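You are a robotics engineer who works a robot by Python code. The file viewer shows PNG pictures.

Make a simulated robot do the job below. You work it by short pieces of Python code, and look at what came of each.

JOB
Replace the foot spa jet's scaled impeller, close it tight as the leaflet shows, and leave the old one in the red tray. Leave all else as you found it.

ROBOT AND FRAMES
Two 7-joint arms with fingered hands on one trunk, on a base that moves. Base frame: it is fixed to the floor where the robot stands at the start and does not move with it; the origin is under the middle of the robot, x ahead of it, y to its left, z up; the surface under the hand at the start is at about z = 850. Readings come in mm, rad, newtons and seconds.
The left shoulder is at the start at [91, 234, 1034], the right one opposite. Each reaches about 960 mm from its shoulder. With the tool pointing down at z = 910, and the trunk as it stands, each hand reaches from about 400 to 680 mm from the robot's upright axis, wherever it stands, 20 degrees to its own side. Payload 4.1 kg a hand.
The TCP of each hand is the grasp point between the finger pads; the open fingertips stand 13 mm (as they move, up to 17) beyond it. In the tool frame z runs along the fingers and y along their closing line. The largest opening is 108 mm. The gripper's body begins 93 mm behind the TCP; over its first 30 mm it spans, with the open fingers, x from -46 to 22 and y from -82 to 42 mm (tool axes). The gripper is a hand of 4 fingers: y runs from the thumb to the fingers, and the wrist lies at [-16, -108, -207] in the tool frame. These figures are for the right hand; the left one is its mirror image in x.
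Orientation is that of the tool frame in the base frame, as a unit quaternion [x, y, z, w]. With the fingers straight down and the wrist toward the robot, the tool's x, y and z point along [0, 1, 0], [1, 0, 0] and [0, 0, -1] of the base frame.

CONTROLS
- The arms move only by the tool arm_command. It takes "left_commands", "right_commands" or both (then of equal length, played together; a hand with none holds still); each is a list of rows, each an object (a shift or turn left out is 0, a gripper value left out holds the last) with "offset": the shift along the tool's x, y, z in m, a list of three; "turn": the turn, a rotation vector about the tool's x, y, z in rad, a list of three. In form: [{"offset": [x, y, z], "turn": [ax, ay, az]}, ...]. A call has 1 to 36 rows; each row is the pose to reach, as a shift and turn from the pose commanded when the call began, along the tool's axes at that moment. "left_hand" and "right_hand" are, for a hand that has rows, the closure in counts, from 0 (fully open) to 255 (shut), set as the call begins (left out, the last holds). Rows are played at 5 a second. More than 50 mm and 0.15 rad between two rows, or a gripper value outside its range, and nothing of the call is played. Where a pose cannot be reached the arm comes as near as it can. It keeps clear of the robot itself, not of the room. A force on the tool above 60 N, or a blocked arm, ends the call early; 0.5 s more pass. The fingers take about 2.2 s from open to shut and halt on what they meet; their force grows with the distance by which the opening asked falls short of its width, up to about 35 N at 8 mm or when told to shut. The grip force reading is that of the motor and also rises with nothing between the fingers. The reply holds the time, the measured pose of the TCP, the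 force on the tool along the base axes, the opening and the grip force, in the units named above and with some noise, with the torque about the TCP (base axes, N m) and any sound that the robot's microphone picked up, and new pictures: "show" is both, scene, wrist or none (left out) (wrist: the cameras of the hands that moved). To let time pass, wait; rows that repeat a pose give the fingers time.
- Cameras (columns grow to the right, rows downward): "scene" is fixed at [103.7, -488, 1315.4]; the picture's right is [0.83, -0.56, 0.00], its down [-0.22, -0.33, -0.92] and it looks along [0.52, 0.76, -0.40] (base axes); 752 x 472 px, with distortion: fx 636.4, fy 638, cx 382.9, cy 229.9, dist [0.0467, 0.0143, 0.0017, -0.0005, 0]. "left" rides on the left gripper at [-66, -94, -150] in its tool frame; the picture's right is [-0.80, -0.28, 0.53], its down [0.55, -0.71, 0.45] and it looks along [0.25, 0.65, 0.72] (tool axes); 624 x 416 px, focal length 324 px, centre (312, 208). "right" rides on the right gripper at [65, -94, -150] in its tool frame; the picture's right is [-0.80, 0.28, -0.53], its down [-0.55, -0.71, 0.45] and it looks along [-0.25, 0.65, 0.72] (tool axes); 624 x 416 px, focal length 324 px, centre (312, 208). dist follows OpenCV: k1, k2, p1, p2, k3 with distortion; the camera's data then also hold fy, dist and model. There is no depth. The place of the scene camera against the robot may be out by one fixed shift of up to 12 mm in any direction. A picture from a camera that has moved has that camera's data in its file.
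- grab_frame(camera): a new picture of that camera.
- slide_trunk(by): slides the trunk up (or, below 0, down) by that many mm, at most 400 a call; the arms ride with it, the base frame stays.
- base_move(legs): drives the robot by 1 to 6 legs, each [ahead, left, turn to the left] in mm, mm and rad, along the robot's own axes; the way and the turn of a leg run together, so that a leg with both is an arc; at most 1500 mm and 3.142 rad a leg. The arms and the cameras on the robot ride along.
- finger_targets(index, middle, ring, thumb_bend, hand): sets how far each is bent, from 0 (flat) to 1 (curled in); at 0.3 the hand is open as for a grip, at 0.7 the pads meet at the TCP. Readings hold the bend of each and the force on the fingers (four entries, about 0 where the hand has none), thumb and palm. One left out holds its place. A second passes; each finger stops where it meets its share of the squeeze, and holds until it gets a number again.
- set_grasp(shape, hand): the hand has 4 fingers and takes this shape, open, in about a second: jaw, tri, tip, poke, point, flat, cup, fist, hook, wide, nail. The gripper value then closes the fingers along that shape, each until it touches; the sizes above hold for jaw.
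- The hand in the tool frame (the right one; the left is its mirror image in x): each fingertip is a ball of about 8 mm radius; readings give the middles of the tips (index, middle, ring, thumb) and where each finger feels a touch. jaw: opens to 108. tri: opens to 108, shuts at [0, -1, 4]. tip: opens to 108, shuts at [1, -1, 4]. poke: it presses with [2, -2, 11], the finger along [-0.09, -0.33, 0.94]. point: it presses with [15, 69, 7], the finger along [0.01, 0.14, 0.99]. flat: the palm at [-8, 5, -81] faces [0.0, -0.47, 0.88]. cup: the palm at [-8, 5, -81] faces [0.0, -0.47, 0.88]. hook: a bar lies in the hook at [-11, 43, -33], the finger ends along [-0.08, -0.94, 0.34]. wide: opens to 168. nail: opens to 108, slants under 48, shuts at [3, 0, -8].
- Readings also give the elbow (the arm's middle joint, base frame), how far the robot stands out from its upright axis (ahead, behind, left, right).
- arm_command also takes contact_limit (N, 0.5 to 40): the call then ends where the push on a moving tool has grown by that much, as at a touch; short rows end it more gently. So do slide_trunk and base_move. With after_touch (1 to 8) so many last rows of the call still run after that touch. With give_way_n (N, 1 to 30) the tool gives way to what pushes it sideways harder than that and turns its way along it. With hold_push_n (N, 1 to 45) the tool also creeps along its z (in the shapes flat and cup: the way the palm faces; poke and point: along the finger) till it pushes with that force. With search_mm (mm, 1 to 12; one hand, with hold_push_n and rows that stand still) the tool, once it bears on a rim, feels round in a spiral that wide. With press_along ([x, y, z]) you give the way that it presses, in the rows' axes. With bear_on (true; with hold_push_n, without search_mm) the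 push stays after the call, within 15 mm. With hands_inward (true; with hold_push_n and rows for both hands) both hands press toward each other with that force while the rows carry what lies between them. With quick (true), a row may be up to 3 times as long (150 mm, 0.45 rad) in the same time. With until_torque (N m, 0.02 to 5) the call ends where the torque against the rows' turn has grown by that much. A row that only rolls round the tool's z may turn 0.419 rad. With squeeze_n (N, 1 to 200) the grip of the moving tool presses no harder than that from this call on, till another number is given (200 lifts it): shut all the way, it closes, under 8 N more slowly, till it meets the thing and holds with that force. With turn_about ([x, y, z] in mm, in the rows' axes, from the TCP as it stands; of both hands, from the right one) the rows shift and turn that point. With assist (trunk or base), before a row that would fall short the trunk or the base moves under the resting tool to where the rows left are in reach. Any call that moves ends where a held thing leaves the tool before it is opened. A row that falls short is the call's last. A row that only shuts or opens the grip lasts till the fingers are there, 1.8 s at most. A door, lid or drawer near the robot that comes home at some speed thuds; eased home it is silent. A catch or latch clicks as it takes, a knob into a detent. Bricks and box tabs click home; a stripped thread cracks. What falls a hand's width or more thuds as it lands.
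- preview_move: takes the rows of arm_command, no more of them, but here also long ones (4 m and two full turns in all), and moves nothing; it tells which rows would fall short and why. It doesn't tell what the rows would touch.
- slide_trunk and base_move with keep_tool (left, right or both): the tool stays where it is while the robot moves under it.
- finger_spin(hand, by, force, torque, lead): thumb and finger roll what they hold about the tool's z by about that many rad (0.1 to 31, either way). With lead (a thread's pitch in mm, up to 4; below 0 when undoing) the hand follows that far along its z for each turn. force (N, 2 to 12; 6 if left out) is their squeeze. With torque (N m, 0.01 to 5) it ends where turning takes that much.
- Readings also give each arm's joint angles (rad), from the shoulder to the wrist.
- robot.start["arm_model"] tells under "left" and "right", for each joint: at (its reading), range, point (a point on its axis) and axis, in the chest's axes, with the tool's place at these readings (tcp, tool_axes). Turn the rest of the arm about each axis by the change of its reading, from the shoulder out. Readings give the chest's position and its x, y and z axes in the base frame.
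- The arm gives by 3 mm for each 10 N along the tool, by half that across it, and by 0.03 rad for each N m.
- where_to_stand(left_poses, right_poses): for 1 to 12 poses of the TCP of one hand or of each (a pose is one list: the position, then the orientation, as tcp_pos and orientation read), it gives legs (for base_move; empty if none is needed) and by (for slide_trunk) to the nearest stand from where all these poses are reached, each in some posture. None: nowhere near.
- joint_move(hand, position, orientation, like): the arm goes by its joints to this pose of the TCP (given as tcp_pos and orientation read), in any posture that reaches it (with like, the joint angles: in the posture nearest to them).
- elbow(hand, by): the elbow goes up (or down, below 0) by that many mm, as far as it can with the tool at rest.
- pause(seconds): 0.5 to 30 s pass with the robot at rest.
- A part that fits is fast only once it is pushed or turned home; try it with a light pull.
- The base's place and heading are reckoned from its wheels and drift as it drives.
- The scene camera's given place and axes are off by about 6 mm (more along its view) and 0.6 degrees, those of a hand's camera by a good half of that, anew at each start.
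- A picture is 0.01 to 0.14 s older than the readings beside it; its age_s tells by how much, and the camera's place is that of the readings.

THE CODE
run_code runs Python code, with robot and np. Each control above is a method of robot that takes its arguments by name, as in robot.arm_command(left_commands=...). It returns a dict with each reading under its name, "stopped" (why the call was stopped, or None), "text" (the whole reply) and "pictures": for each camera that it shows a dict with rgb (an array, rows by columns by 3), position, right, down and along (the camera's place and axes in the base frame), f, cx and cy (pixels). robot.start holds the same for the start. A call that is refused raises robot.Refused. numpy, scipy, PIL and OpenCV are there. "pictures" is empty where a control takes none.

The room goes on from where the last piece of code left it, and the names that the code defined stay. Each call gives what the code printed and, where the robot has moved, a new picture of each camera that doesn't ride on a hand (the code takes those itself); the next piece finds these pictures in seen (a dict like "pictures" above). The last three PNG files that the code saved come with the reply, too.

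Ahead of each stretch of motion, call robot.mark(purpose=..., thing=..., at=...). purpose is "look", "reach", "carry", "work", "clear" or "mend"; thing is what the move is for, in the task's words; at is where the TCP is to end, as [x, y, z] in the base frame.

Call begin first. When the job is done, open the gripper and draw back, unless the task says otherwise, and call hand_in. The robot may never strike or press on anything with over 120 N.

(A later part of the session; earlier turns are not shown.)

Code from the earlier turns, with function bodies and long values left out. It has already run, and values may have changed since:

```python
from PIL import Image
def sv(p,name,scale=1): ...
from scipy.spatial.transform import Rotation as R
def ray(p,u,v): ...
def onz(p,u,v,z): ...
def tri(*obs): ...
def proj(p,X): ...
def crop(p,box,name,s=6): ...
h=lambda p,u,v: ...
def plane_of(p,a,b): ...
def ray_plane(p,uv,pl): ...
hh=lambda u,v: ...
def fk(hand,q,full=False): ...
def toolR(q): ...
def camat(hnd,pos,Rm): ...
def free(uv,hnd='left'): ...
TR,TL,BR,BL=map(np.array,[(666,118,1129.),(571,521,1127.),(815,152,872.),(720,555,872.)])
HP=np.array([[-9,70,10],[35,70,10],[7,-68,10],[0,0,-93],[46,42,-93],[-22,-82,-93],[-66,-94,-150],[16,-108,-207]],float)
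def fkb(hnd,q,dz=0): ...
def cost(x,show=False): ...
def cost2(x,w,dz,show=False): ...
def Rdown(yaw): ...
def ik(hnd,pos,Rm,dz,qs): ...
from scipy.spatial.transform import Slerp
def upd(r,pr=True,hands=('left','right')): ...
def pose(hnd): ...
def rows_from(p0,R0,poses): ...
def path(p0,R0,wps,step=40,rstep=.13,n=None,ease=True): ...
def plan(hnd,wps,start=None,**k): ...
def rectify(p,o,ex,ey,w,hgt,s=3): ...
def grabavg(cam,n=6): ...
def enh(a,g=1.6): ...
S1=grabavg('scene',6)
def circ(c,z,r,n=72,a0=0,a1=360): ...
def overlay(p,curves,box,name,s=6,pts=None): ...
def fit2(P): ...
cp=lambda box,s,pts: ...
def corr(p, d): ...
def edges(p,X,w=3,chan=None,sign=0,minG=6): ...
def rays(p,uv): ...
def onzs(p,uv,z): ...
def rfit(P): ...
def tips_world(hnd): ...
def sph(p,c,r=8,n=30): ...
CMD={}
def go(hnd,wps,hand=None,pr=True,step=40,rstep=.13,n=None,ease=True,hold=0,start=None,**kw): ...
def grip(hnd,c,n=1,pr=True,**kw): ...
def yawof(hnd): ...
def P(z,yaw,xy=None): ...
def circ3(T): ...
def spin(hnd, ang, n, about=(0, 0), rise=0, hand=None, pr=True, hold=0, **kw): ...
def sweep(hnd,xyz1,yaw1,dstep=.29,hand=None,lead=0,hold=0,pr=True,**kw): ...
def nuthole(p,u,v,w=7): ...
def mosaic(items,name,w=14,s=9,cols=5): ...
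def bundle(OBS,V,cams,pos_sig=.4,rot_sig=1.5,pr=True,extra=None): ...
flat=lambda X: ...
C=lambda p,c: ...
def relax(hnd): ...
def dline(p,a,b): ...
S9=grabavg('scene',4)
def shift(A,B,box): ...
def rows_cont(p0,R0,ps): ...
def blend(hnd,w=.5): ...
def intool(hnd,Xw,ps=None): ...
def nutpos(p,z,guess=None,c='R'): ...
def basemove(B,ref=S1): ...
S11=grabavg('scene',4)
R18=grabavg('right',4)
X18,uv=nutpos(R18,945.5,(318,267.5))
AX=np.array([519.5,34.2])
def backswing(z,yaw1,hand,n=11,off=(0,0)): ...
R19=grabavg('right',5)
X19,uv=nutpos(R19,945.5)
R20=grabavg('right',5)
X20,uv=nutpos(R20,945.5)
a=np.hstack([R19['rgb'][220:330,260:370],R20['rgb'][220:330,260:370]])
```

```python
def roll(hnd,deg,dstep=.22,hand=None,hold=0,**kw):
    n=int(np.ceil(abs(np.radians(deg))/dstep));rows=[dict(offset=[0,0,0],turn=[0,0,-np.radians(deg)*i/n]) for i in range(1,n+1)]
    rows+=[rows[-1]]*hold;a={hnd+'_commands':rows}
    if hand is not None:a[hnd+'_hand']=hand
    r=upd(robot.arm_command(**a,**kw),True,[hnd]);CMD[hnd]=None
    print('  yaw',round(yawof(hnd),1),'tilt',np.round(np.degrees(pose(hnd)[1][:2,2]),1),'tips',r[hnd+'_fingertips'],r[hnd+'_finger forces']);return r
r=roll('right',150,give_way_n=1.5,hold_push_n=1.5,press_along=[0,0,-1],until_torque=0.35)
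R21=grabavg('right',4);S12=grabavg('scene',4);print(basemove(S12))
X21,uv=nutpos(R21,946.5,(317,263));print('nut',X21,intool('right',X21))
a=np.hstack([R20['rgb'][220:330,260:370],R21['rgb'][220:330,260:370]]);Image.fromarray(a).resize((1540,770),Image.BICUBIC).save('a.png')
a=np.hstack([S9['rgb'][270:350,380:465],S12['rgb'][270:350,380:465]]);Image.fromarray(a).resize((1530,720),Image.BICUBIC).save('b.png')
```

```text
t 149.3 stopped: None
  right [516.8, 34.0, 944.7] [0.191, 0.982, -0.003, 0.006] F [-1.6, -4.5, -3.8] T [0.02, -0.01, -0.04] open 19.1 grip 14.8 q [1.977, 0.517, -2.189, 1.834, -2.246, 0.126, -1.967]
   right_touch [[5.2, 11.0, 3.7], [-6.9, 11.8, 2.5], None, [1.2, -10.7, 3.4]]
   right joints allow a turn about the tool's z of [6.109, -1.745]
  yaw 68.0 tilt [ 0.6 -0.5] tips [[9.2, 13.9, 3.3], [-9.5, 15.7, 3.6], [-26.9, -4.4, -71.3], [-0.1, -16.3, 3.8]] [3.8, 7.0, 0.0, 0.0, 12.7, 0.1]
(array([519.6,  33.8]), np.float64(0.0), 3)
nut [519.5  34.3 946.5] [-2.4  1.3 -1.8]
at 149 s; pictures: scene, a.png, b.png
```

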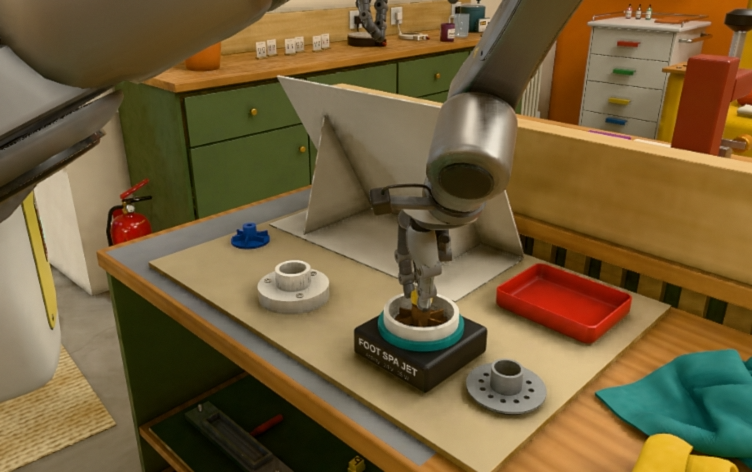

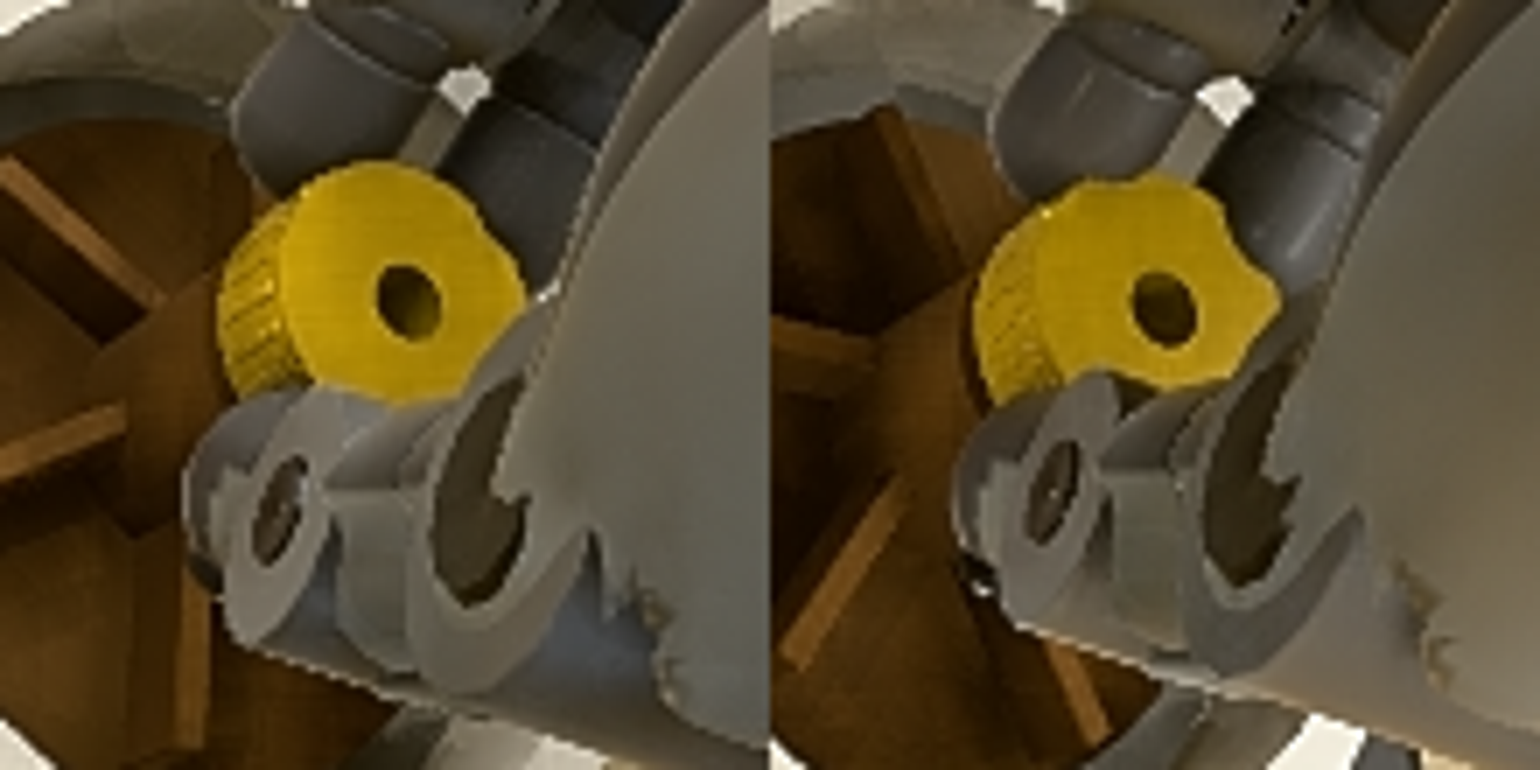

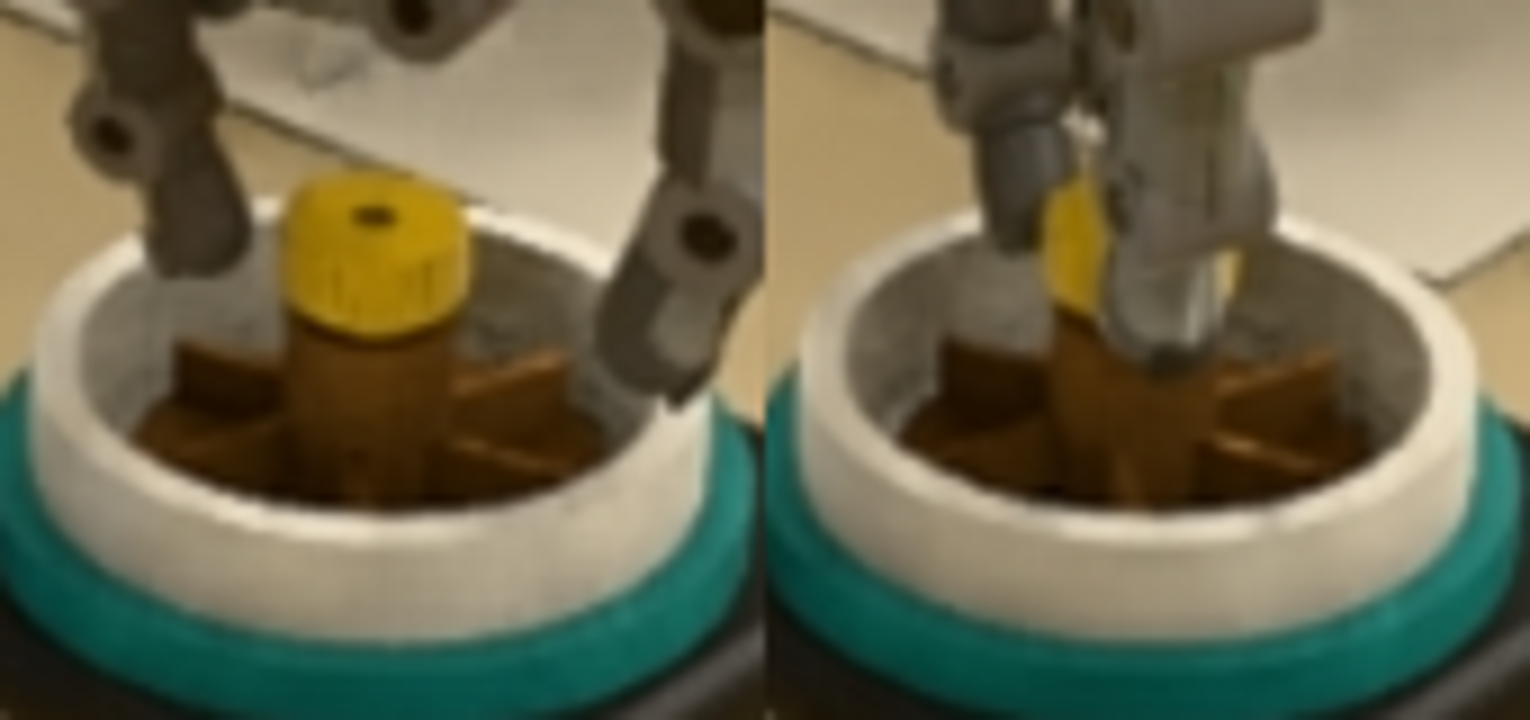

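```python
AX=np.array([519.5,33.9]);NUTDEG=327
def nutz(p,z0,guess=None):
    Xn,uv=nutpos(p,z0,guess);o,d=ray(C(p,'R'),*uv);t=((AX-o[:2])@d[:2])/(d[:2]@d[:2]);return (o+t*d).round(1)
zn=946.3
for k in range(2):
    relax('right')
    r=backswing(zn-1.8,-86,150,off=(-1,0))
    Rk=grabavg('right',6);Xn=nutz(Rk,zn);print('NUT',Xn,'after',NUTDEG);zn=.5*(zn+Xn[2])
    r=grip('right',222,1,pr=False,squeeze_n=15);z0=pose('right')[0][2]
    r=roll('right',186,give_way_n=1.5,hold_push_n=1.5,press_along=[0,0,-1],until_torque=0.35);NUTDEG+=186;zn+=.5
    if r['stopped'] or pose('right')[0][2]>z0+4: break
R21=grabavg('right',4);S12=grabavg('scene',4);print(basemove(S12))
a=np.hstack([Rk['rgb'][220:330,260:370],R21['rgb'][220:330,260:370]]);Image.fromarray(a).resize((1540,770),Image.BICUBIC).save('a.png')
a=np.hstack([S9['rgb'][270:350,380:465],S12['rgb'][270:350,380:465]]);Image.fromarray(a).resize((1530,720),Image.BICUBIC).save('b.png')
```

```text
t 153.6 stopped: None
  right [519.9, 35.3, 944.5] [0.999, 0.037, 0.002, 0.003] F [0.5, 0.7, -0.6] T [0.02, -0.02, -0.04] open 44.4 grip 0.1 q [1.665, 0.204, -1.728, 1.326, -1.546, 1.768, -0.229]
   right joints allow a turn about the tool's z of [3.316, -4.538]
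NUT [518.9  34.2 943.9] after 327
t 158.6 stopped: None
  right [516.7, 34.0, 946.5] [-0.092, 0.996, 0.001, 0.005] F [-1.0, -4.7, -1.3] T [-0.02, 0.03, -0.01] open 17.2 grip 14.4 q [2.07, 0.365, -2.358, 1.67, -2.552, -0.407, -1.991]
   right_touch [[6.7, 7.3, 3.8], [-8.5, 9.9, 4.1], None, [-2.4, -12.7, 2.5]]
   right joints allow a turn about the tool's z of [6.283, -1.222]
  yaw 100.6 tilt [0.6 0.2] tips [[9.1, 13.3, 3.7], [-9.6, 14.8, 3.6], [-26.5, -5.8, -72.1], [0.1, -17.4, 2.9]] [4.2, 5.5, 0.1, 0.0, 13.3, 0.0]
t 163.3 stopped: None
  right [521.3, 35.5, 943.6] [1.0, 0.028, -0.002, 0.001] F [-0.2, 0.4, 0.6] T [-0.01, -0.05, 0.05] open 43.6 grip 0.1 q [1.649, 0.206, -1.712, 1.316, -1.553, 1.78, -0.227]
   right joints allow a turn about the tool's z of [3.316, -4.538]
NUT [519.3  34.  945.4] after 513
t 168.3 stopped: None
  right [515.0, 32.6, 946.0] [-0.081, 0.997, 0.0, 0.005] F [-0.2, -5.9, -0.7] T [0.02, -0.03, -0.09] open 20.9 grip 15.0 q [2.068, 0.365, -2.361, 1.677, -2.525, -0.389, -2.004]
   right_touch [[5.9, 7.7, 2.4], [-9.3, 10.2, 3.0], None, [-2.0, -10.8, 2.2]]
   right joints allow a turn about the tool's z of [6.283, -1.222]
  yaw 99.3 tilt [0.6 0. ] tips [[8.7, 14.2, 2.8], [-10.0, 15.5, 3.5], [-26.7, -5.4, -70.3], [0.7, -17.2, 2.0]] [2.1, 5.8, 0.0, 0.0, 13.1, 0.1]
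(array([519.7,  33.8]), np.float64(-0.0), 3)
at 168 s; pictures: scene, a.png, b.png
```

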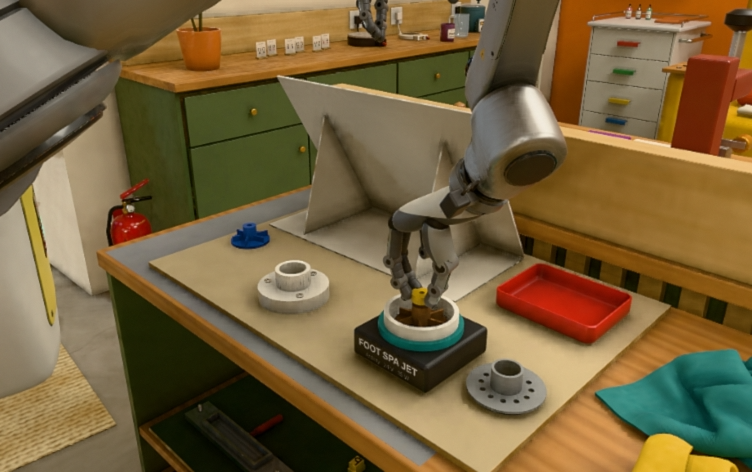

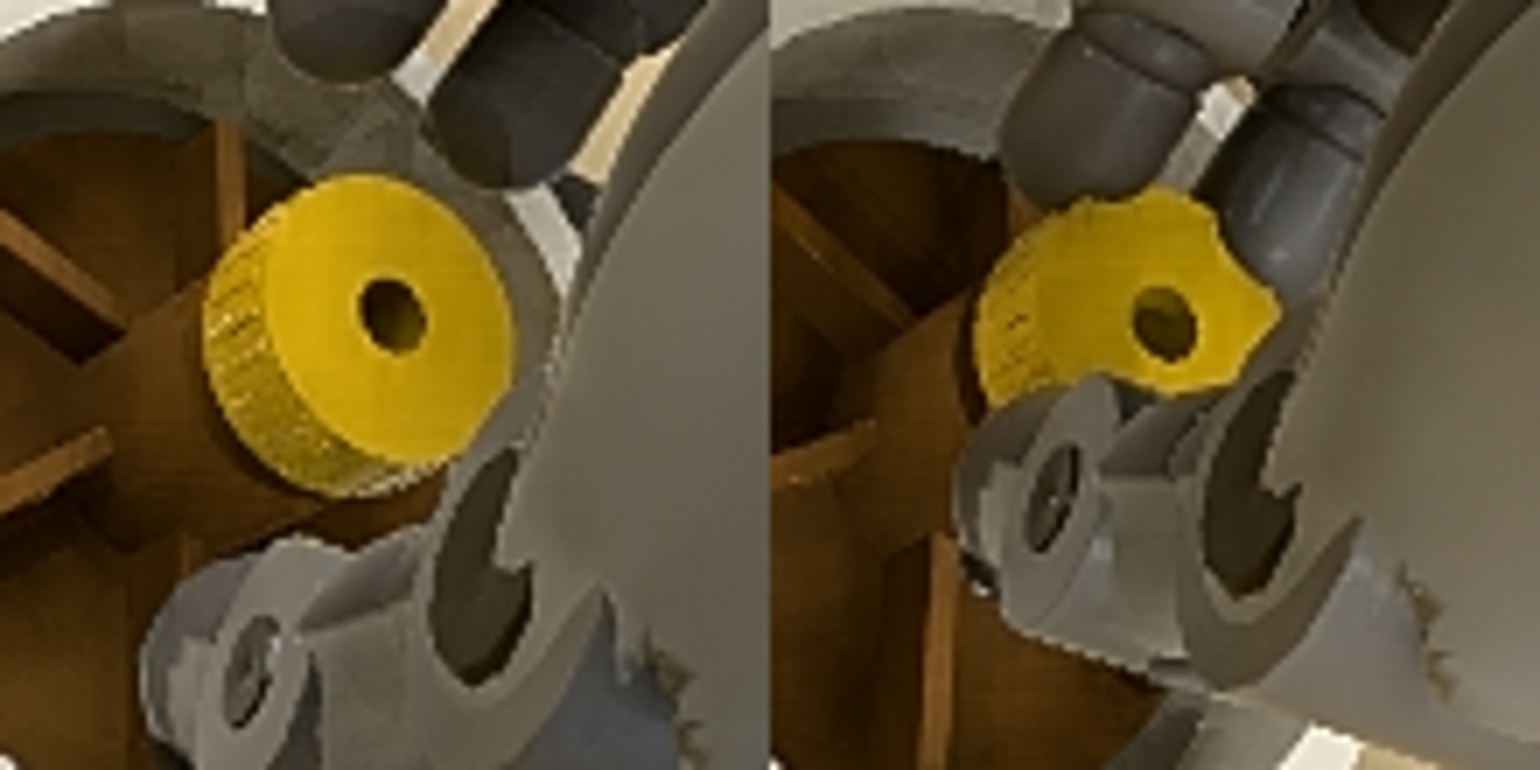

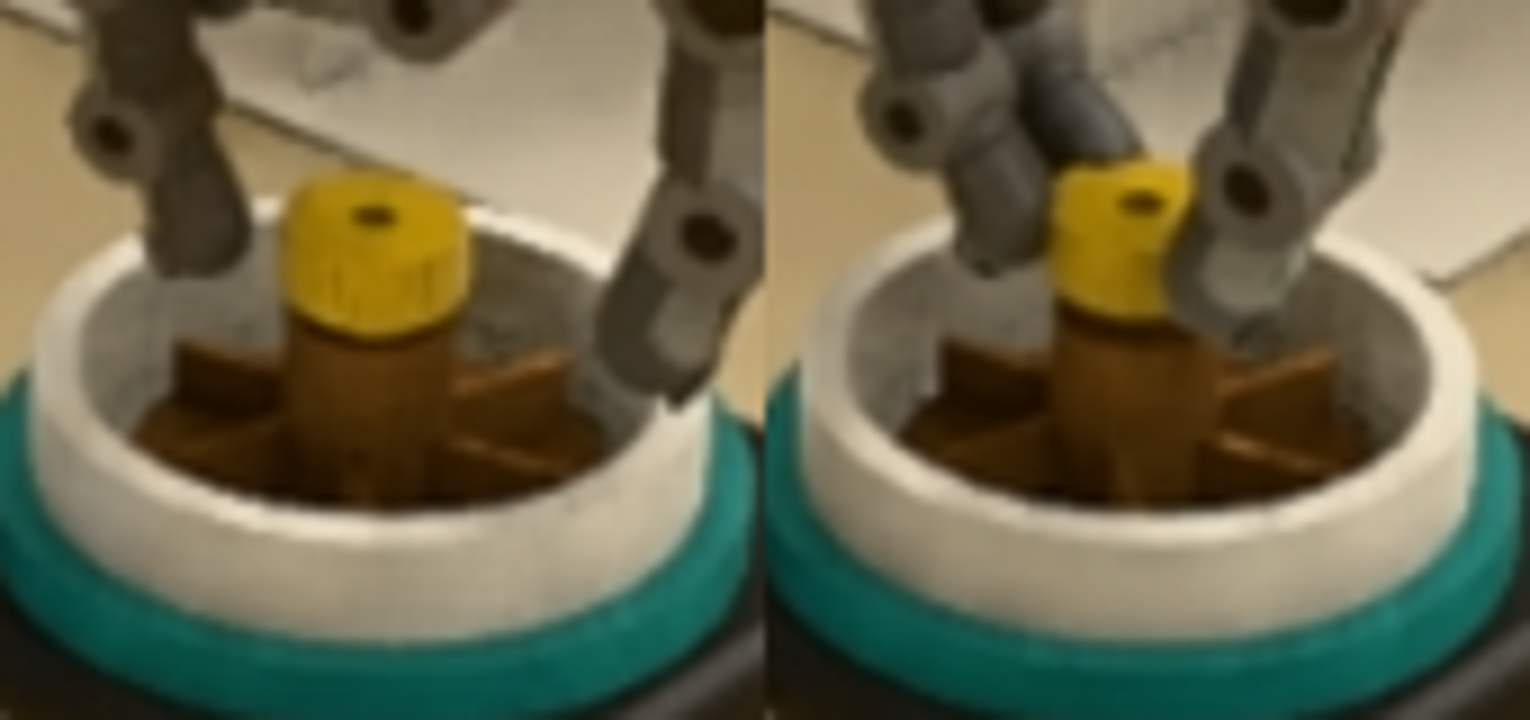

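```python
def nutrise_scene(Sx):
    uv=nuthole(Sx,421.5,292,w=3);uv=nuthole(Sx,*uv,w=3);o,d=ray(C(Sx,'S'),*uv);t=((AX-o[:2])@d[:2])/(d[:2]@d[:2]);return (o+t*d).round(1)
OFF=(-2,1.8);freed=False
for k in range(3):
    zn=945+NUTDEG/360
    relax('right')
    r=backswing(zn-2,-86,150,off=OFF)
    Rk=grabavg('right',4);Sk=grabavg('scene',4);print('NUT',nutz(Rk,zn),nutrise_scene(Sk),'after',NUTDEG)
    r=grip('right',222,1,pr=False,squeeze_n=15);z0=pose('right')[0][2];print('  grip F',r['right_mean force'],r['right_finger forces'])
    CMD['right']=None
    r=spin('right',np.radians(179),14,about=OFF,give_way_n=1.5,hold_push_n=2,press_along=[0,0,-1],until_torque=0.35);NUTDEG+=179
    if r['stopped'] or pose('right')[0][2]>z0+4.5: freed=True;break
R21=grabavg('right',4);S12=grabavg('scene',4);print(basemove(S12),freed)
a=np.hstack([Rk['rgb'][220:330,260:370],R21['rgb'][220:330,260:370]]);Image.fromarray(a).resize((1540,770),Image.BICUBIC).save('a.png')
a=np.hstack([Sk['rgb'][270:350,380:465],S12['rgb'][270:350,380:465]]);Image.fromarray(a).resize((1530,720),Image.BICUBIC).save('b.png')
```

```text
t 173.0 stopped: None
  right [521.4, 36.7, 946.8] [0.999, 0.035, 0.001, 0.003] F [0.1, -0.1, -0.1] T [-0.01, 0.01, 0.03] open 42.1 grip 0.1 q [1.66, 0.199, -1.716, 1.314, -1.555, 1.778, -0.236]
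   right joints allow a turn about the tool's z of [3.316, -4.538]
NUT [518.8  34.3 947.8] [519.2  34.1 946.4] after 699
  grip F [0.1, -0.78, 0.22] [3.3, 6.4, 0.0, 0.0, 8.0, 0.1]
t 177.8 stopped: None
  right [514.9, 32.2, 949.9] [-0.03, 1.0, 0.005, 0.005] F [-3.1, -1.5, -2.7] T [0.0, 0.03, 0.01] open 16.7 grip 13.6 q [2.054, 0.41, -2.327, 1.721, -2.513, -0.3, -1.958]
   right_touch [[7.9, 8.9, 4.0], [-7.4, 12.2, 5.2], None, [-2.0, -10.3, 2.0]]
   right joints allow a turn about the tool's z of [6.283, -1.396]
  yaw 93.4 tips [[8.8, 14.1, 3.6], [-10.1, 16.4, 4.4], [-27.0, -5.1, -71.2], [-0.8, -15.3, 2.8]]
t 181.9 stopped: None
  right [521.6, 38.0, 944.0] [1.0, 0.031, -0.004, 0.001] F [0.3, 0.8, 0.4] T [-0.02, 0.0, 0.01] open 44.4 grip 0.0 q [1.648, 0.194, -1.719, 1.295, -1.553, 1.775, -0.243]
   right joints allow a turn about the tool's z of [3.316, -4.538]
NUT [519.2  34.1 947.7] [519.2  34.1 946.7] after 878
  grip F [0.21, -1.46, 0.23] [3.6, 7.6, 0.1, 0.0, 8.7, 0.0]
t 186.9 stopped: None
  right [513.3, 33.1, 945.2] [-0.017, 1.0, -0.001, 0.008] F [-3.8, -3.3, -1.4] T [0.02, 0.04, -0.02] open 17.7 grip 15.0 q [2.044, 0.41, -2.316, 1.735, -2.515, -0.251, -1.946]
   right_touch [[5.8, 9.3, 3.6], [-9.5, 11.9, 4.0], None, [-1.9, -9.5, 1.9]]
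   right joints allow a turn about the tool's z of [6.283, -1.396]
  yaw 91.9 tips [[9.1, 13.4, 3.5], [-10.3, 16.8, 3.8], [-26.7, -5.1, -70.8], [0.1, -15.0, 2.3]]
t 191.8 stopped: None
  right [522.6, 36.5, 948.2] [1.0, 0.031, 0.001, -0.001] F [0.0, -0.2, 1.0] T [0.0, -0.01, 0.01] open 43.4 grip 0.0 q [1.639, 0.204, -1.695, 1.309, -1.573, 1.789, -0.234]
   right joints allow a turn about the tool's z of [3.316, -4.538]
NUT [519.2  34.1 946.9] [519.3  34.1 947.4] after 1057
  grip F [0.45, -0.25, -0.05] [4.4, 7.6, 0.1, 0.0, 11.5, 0.1]
t 196.7 stopped: None
  right [514.4, 32.9, 950.9] [-0.018, 1.0, -0.002, 0.004] F [-2.9, -1.2, -6.6] T [0.0, 0.06, -0.01] open 17.0 grip 9.7 q [2.08, 0.374, -2.37, 1.709, -2.402, -0.312, -2.019]
   right_touch [[4.5, 9.2, 3.6], [-7.2, 12.3, 5.7], None, [-3.5, -10.8, 2.5]]
   right joints allow a turn about the tool's z of [6.283, -1.396]
  yaw 92.1 tips [[10.1, 13.6, 4.2], [-8.9, 16.6, 5.8], [-26.6, -5.0, -69.7], [0.2, -16.8, 2.8]]
(array([519.8,  33.8]), np.float64(-0.0), 3) False
at 197 s; pictures: scene, a.png, b.png
```

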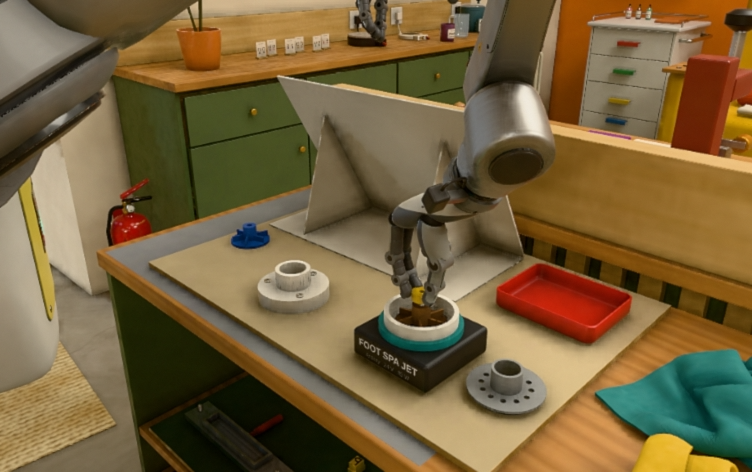

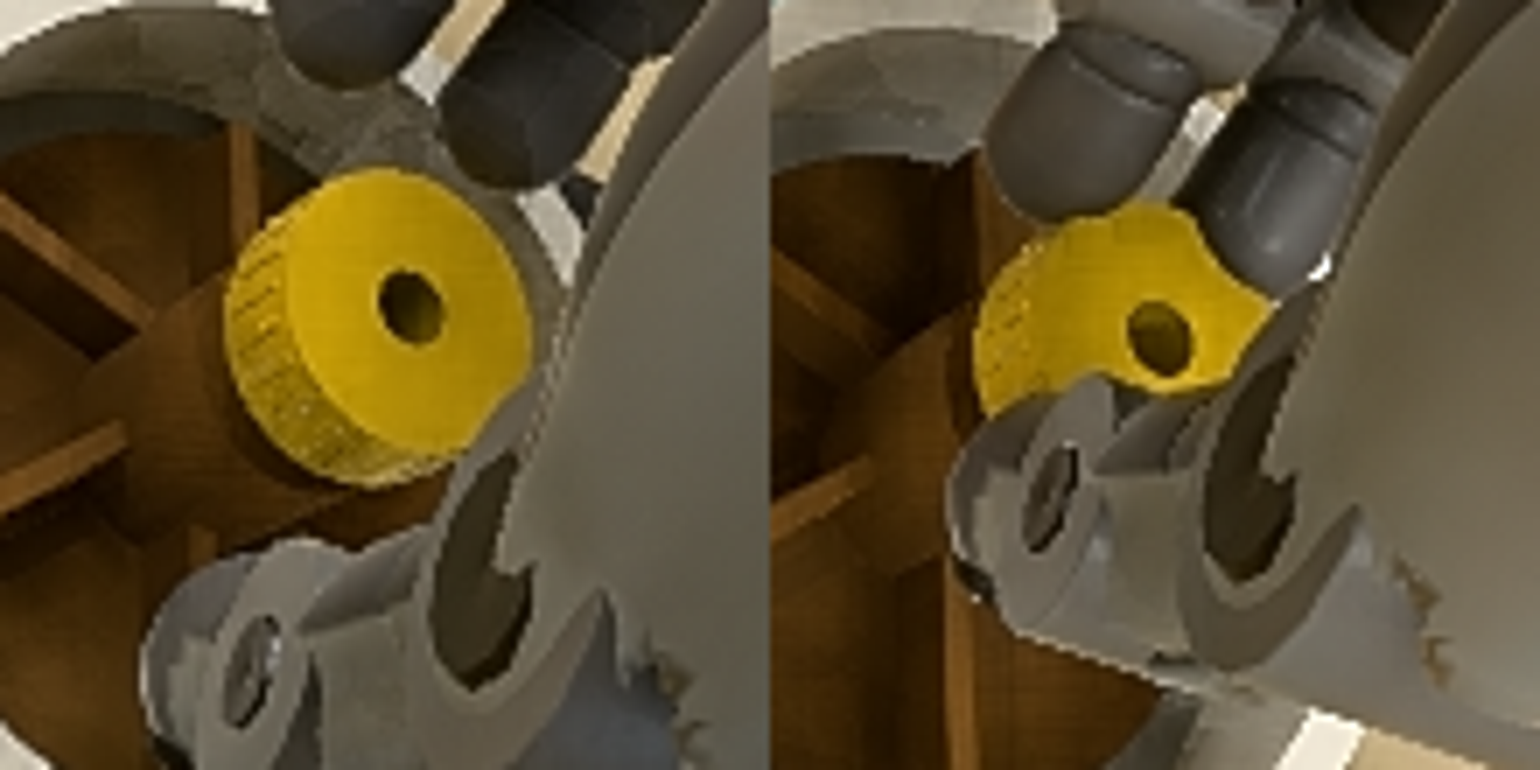

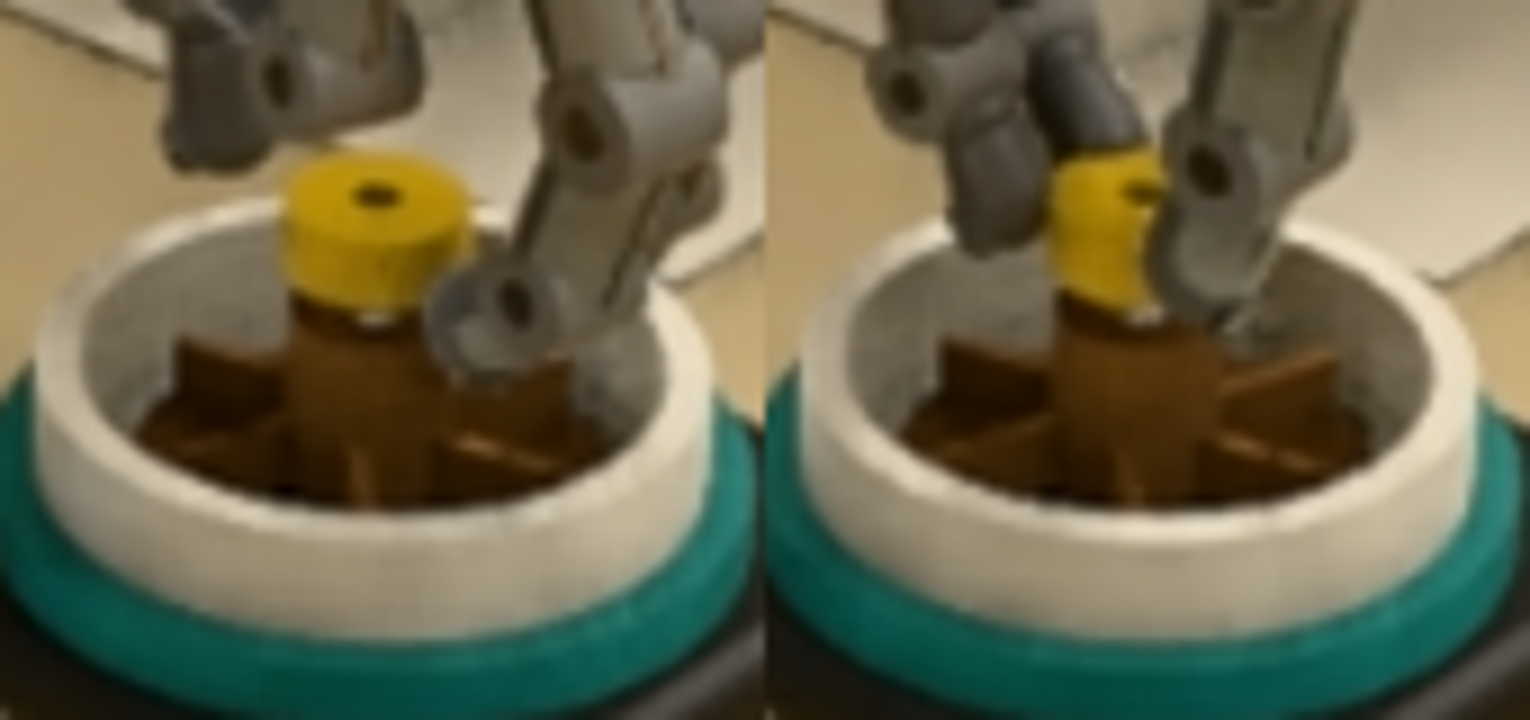

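```python
def gripat(z,c,off,**kw):
    p0,R0=pose('right');t=np.r_[AX,z]-R0@np.r_[off,0];d=R0.T@(t-p0)*.8
    r=upd(robot.arm_command(right_commands=[dict(offset=(d/1000).tolist(),turn=[0,0,0])]*2,right_hand=c,**kw),False);CMD['right']=None
    print('  grip',r['right_tcp_pos'],'F',r['right_wrist_force'],r['right_finger forces'],r['right_opening']);return r
def nut_off_strokes(n):
    global NUTDEG,Rk,Sk,freed
    for k in range(n):
        zn=944.6+NUTDEG/360
        relax('right')
        r=backswing(zn-2,-86,150,off=OFF)
        Rk=grabavg('right',3);Sk=grabavg('scene',3);print('NUT',nutz(Rk,zn),nutrise_scene(Sk),'after',NUTDEG)
        r=gripat(zn-2,222,OFF,squeeze_n=15);z0=pose('right')[0][2]
        r=spin('right',np.radians(179),14,about=OFF,give_way_n=1.5,hold_push_n=2,press_along=[0,0,-1],until_torque=0.35);NUTDEG+=179
        if r['stopped'] or pose('right')[0][2]>z0+4.5: freed=True;break
    R21=grabavg('right',3);S12=grabavg('scene',3);print(basemove(S12),freed)
    a=np.hstack([Sk['rgb'][260:350,380:465],S12['rgb'][260:350,380:465]]);Image.fromarray(a).resize((1360,720),Image.BICUBIC).save('b.png')
OFF=(-2.5,1.8)
nut_off_strokes(2)
```

```text
t 201.6 stopped: None
  right [523.4, 37.0, 945.3] [1.0, 0.031, -0.001, 0.001] F [0.9, 0.6, -0.1] T [0.0, 0.03, -0.02] open 44.6 grip 0.0 q [1.634, 0.197, -1.691, 1.295, -1.578, 1.798, -0.243]
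   right joints allow a turn about the tool's z of [3.316, -4.538]
NUT [519.3  34.  950.2] [519.3  34.  947.7] after 1236
  grip [520.7, 37.5, 946.8] F [-0.4, -1.1, 0.5] [0.0, 0.3, 0.0, 0.1, 0.1, 0.0] 25.4
t 205.8 stopped: None
  right [514.1, 32.4, 948.7] [-0.02, 1.0, 0.004, 0.009] F [-1.5, -2.2, -4.9] T [0.0, 0.04, -0.03] open 18.5 grip 14.8 q [2.053, 0.408, -2.33, 1.73, -2.473, -0.271, -1.991]
   right_touch [[4.5, 10.9, 2.8], [-8.2, 12.9, 4.1], None, [-3.0, -9.6, 3.2]]
   right joints allow a turn about the tool's z of [6.283, -1.396]
  yaw 92.3 tips [[8.6, 15.7, 2.5], [-10.4, 17.6, 4.2], [-28.0, -4.8, -70.7], [0.1, -14.9, 1.5]]
t 210.5 stopped: None
  right [523.5, 36.7, 945.7] [1.0, 0.03, 0.0, 0.004] F [0.3, 0.0, -0.1] T [-0.02, 0.03, 0.03] open 43.2 grip 0.0 q [1.644, 0.194, -1.716, 1.295, -1.562, 1.784, -0.237]
   right joints allow a turn about the tool's z of [3.316, -4.538]
NUT [520.   33.6 948.2] [519.2  34.1 948.3] after 1415
  grip [521.4, 34.8, 945.1] F [0.0, -1.0, 0.3] [0.3, 1.7, 0.0, 0.0, 1.3, 0.0] 15.9
t 214.8 stopped: None
  right [516.7, 31.1, 952.5] [-0.016, 1.0, 0.003, 0.008] F [-0.4, -0.4, 0.6] T [0.04, 0.06, -0.01] open 18.8 grip 10.5 q [2.053, 0.421, -2.314, 1.735, -2.527, -0.262, -1.932]
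   right_touch [[5.3, 10.2, 3.0], [-7.5, 13.0, 4.2], None, [-2.2, -10.2, 2.2]]
   right joints allow a turn about the tool's z of [6.283, -1.396]
  yaw 91.8 tips [[9.3, 13.7, 2.6], [-8.7, 17.1, 3.9], [-26.9, -3.9, -71.1], [-0.2, -15.2, 2.0]]
(array([519.8,  33.8]), np.float64(0.0), 3) True
at 215 s; pictures: scene, b.png
```

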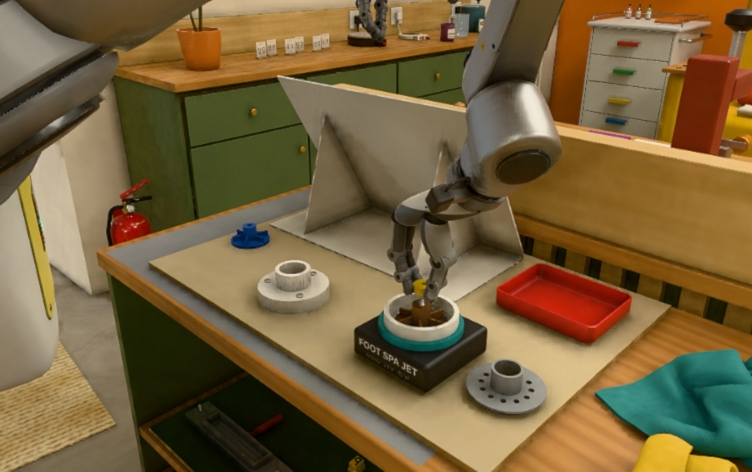

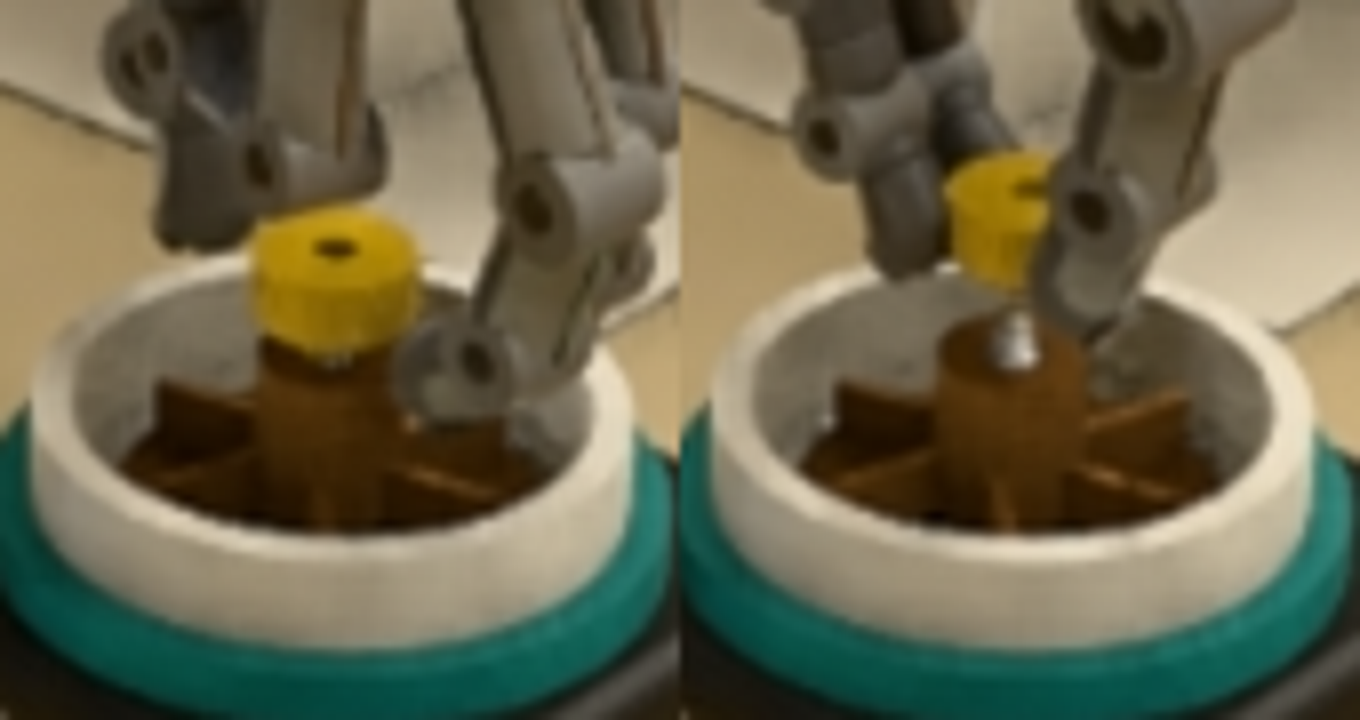

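```python
R22=grabavg('right',4);NUTfree=pose('right')
CMD['right']=None;p0,R0=pose('right')
robot.mark(purpose='carry',thing="the yellow nut",at=[530,-150,975])
r=go('right',[(p0+[0,0,18],R0),P(982,85,(521,-30)),P(975,70,(530,-150))],step=30)
print(r['right_fingertips'],r['right_finger forces'])
R23=grabavg('right',5);sv(R23,'r.png',2)
a=np.hstack([R22['rgb'][220:330,260:370],R23['rgb'][220:330,260:370]]);Image.fromarray(a).resize((1540,770),Image.BICUBIC).save('a.png')
S13=grabavg('scene',6);crop(S13,(380,270,465,350),'b.png',11)
```

```text
t 217.0 stopped: None
  right [530.9, -149.9, 976.0] [0.174, 0.985, 0.003, 0.001] F [-0.3, 0.1, -0.7] T [0.02, -0.01, 0.0] open 18.4 grip 10.6 q [2.058, 0.843, -2.48, 1.927, -2.501, -0.182, -1.976]
   right_touch [[3.5, 10.2, 4.0], [-7.7, 13.0, 3.6], None, [-2.5, -10.6, 3.9]]
   right joints allow a turn about the tool's z of [6.283, -0.873]
[[8.3, 12.6, 3.9], [-8.3, 18.3, 3.7], [-26.9, -3.9, -71.1], [-0.1, -16.4, 2.0]] [3.6, 7.3, 0.0, 0.1, 7.4, 0.1]
at 217 s; pictures: scene, r.png, a.png, b.png
```

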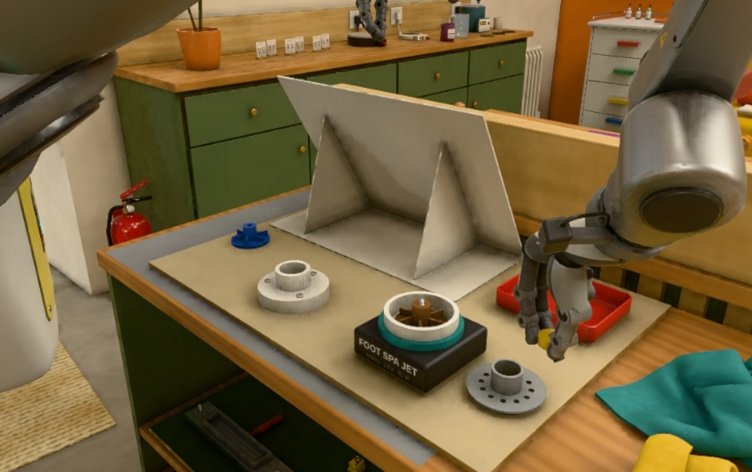

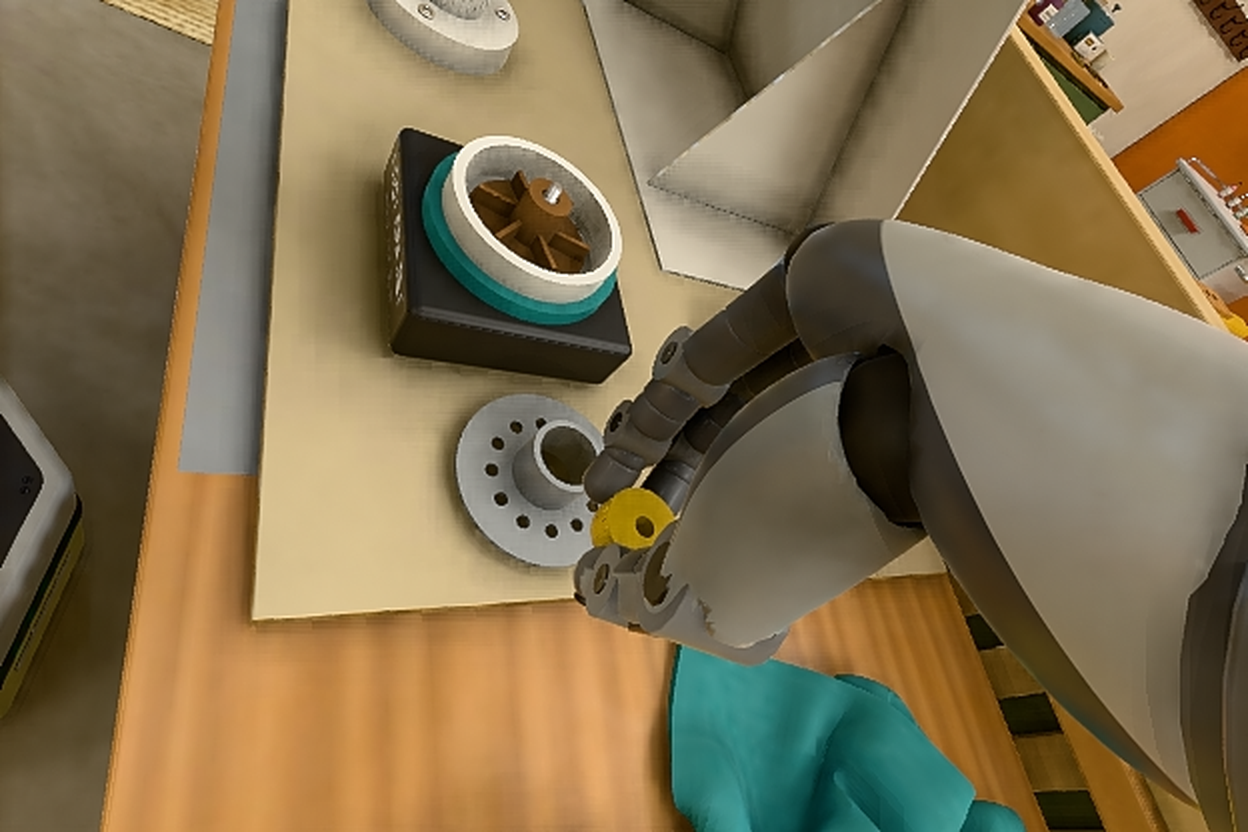

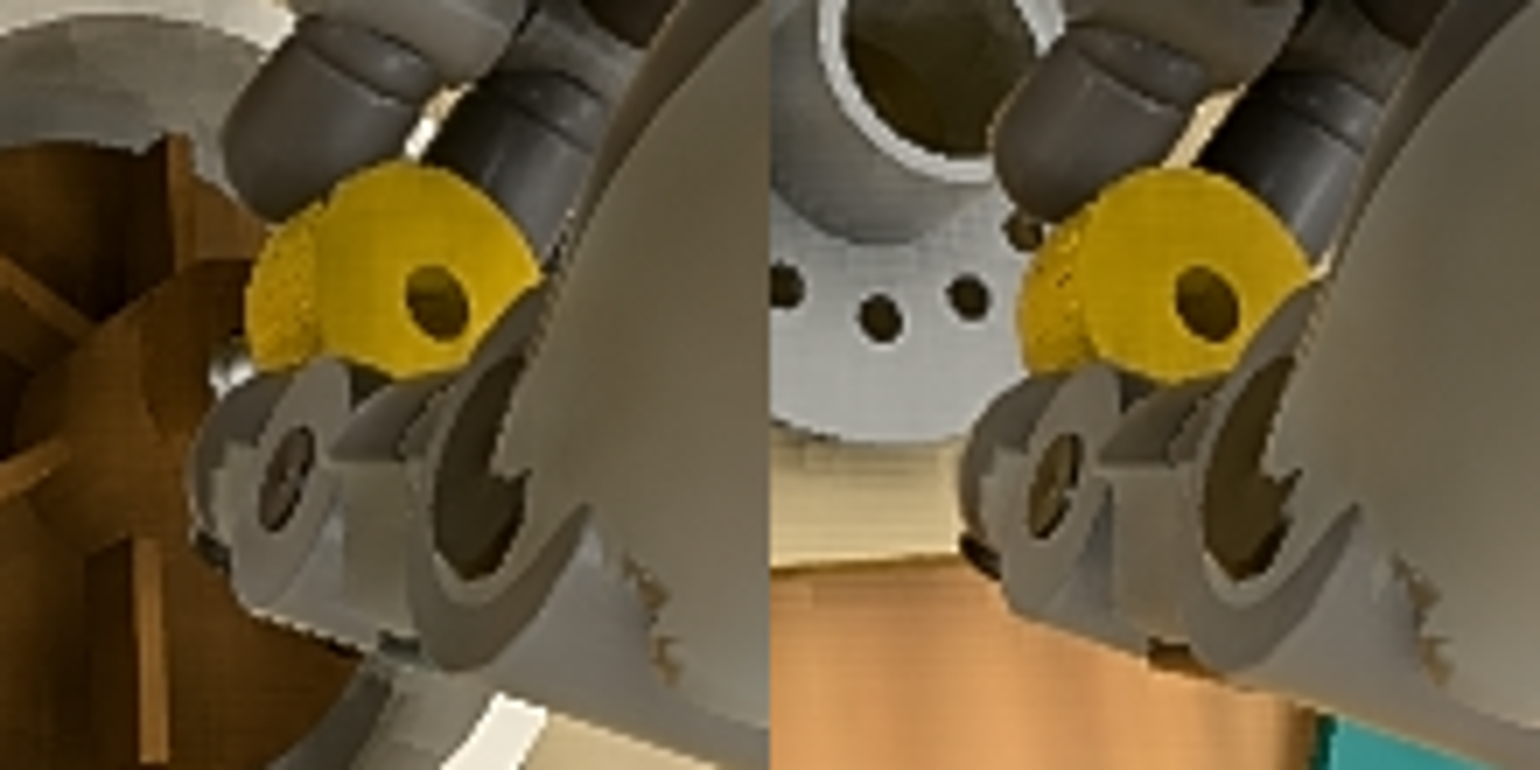

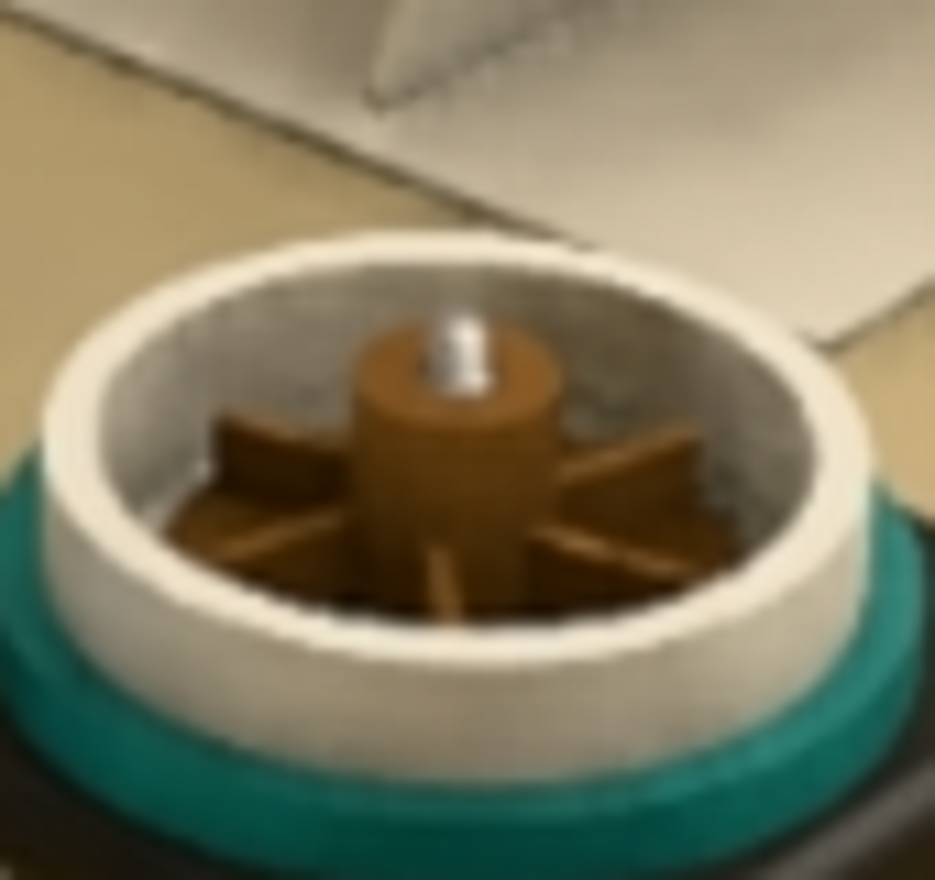

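```python
Sc=C(S13,'S');Rc=C(R23,'R')
def onaxis(p,u,v):
    o,d=ray(p,u,v);t=((AX-o[:2])@d[:2])/(d[:2]@d[:2]);return (o+t*d).round(1)
cpp=lambda u,v:cp((380,270),11,[(u,v)])[0]
print('hub top',onaxis(Sc,*cpp(459,372)),'shaft tip',onaxis(Sc,*cpp(460,318)))
cs=[circ(AX,933,11.5),circ(AX,940,3,16),circ(AX,922.5,45.3),circ(AX,913,31),circ(AX,904,33)]
overlay(Rc,cs,(210,55,320,165),'a.png',9)
CMD['left']=None
pl,Rl=pose('left');Rm0=Rdown(np.radians(-20))
sl=Slerp([0,1],R.from_matrix([Rl,Rm0]))
wpsL=[((640,270,1250),sl(.4).as_matrix()),((545,190,1225),sl(.8).as_matrix()),((508,85,1110),Rm0),((517,38,1020),Rm0),((AX[0],AX[1],975),Rm0)]
rowsL=plan('left',wpsL);print(len(rowsL));print(robot.preview_move(left_commands=rowsL)['text'])
def standdist(Xs):
    Xs=np.atleast_2d(Xs);e1=(TL-TR)/np.linalg.norm(TL-TR);e2=(BR-TR)/np.linalg.norm(BR-TR)
    a=np.clip((Xs-TR)@e1,-10,430);b=np.clip((Xs-TR)@e2,0,300);return np.linalg.norm(Xs-(TR+a[:,None]*e1+b[:,None]*e2),axis=1)
print([int(standdist(p+HP@Rm.T).min()) for p,Rm in path(pl,Rl,wpsL)])
```

```text
hub top [519.4  34.  930.9] shaft tip [519.3  34.1 937.7]
29
every row is in reach
left fingertips at the last pose, as now bent (base frame): [[575.0, 5.0, 972.0], [582.0, 22.0, 972.0], [588.0, 39.0, 976.0], [465.0, 61.0, 973.0]]
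[78, 80, 83, 85, 85, 86, 87, 87, 88, 88, 88, 88, 87, 85, 84, 82, 81, 80, 78, 71, 69, 77, 88, 101, 107, 104, 106, 111, 120]
at 217 s; pictures: scene, a.png
```

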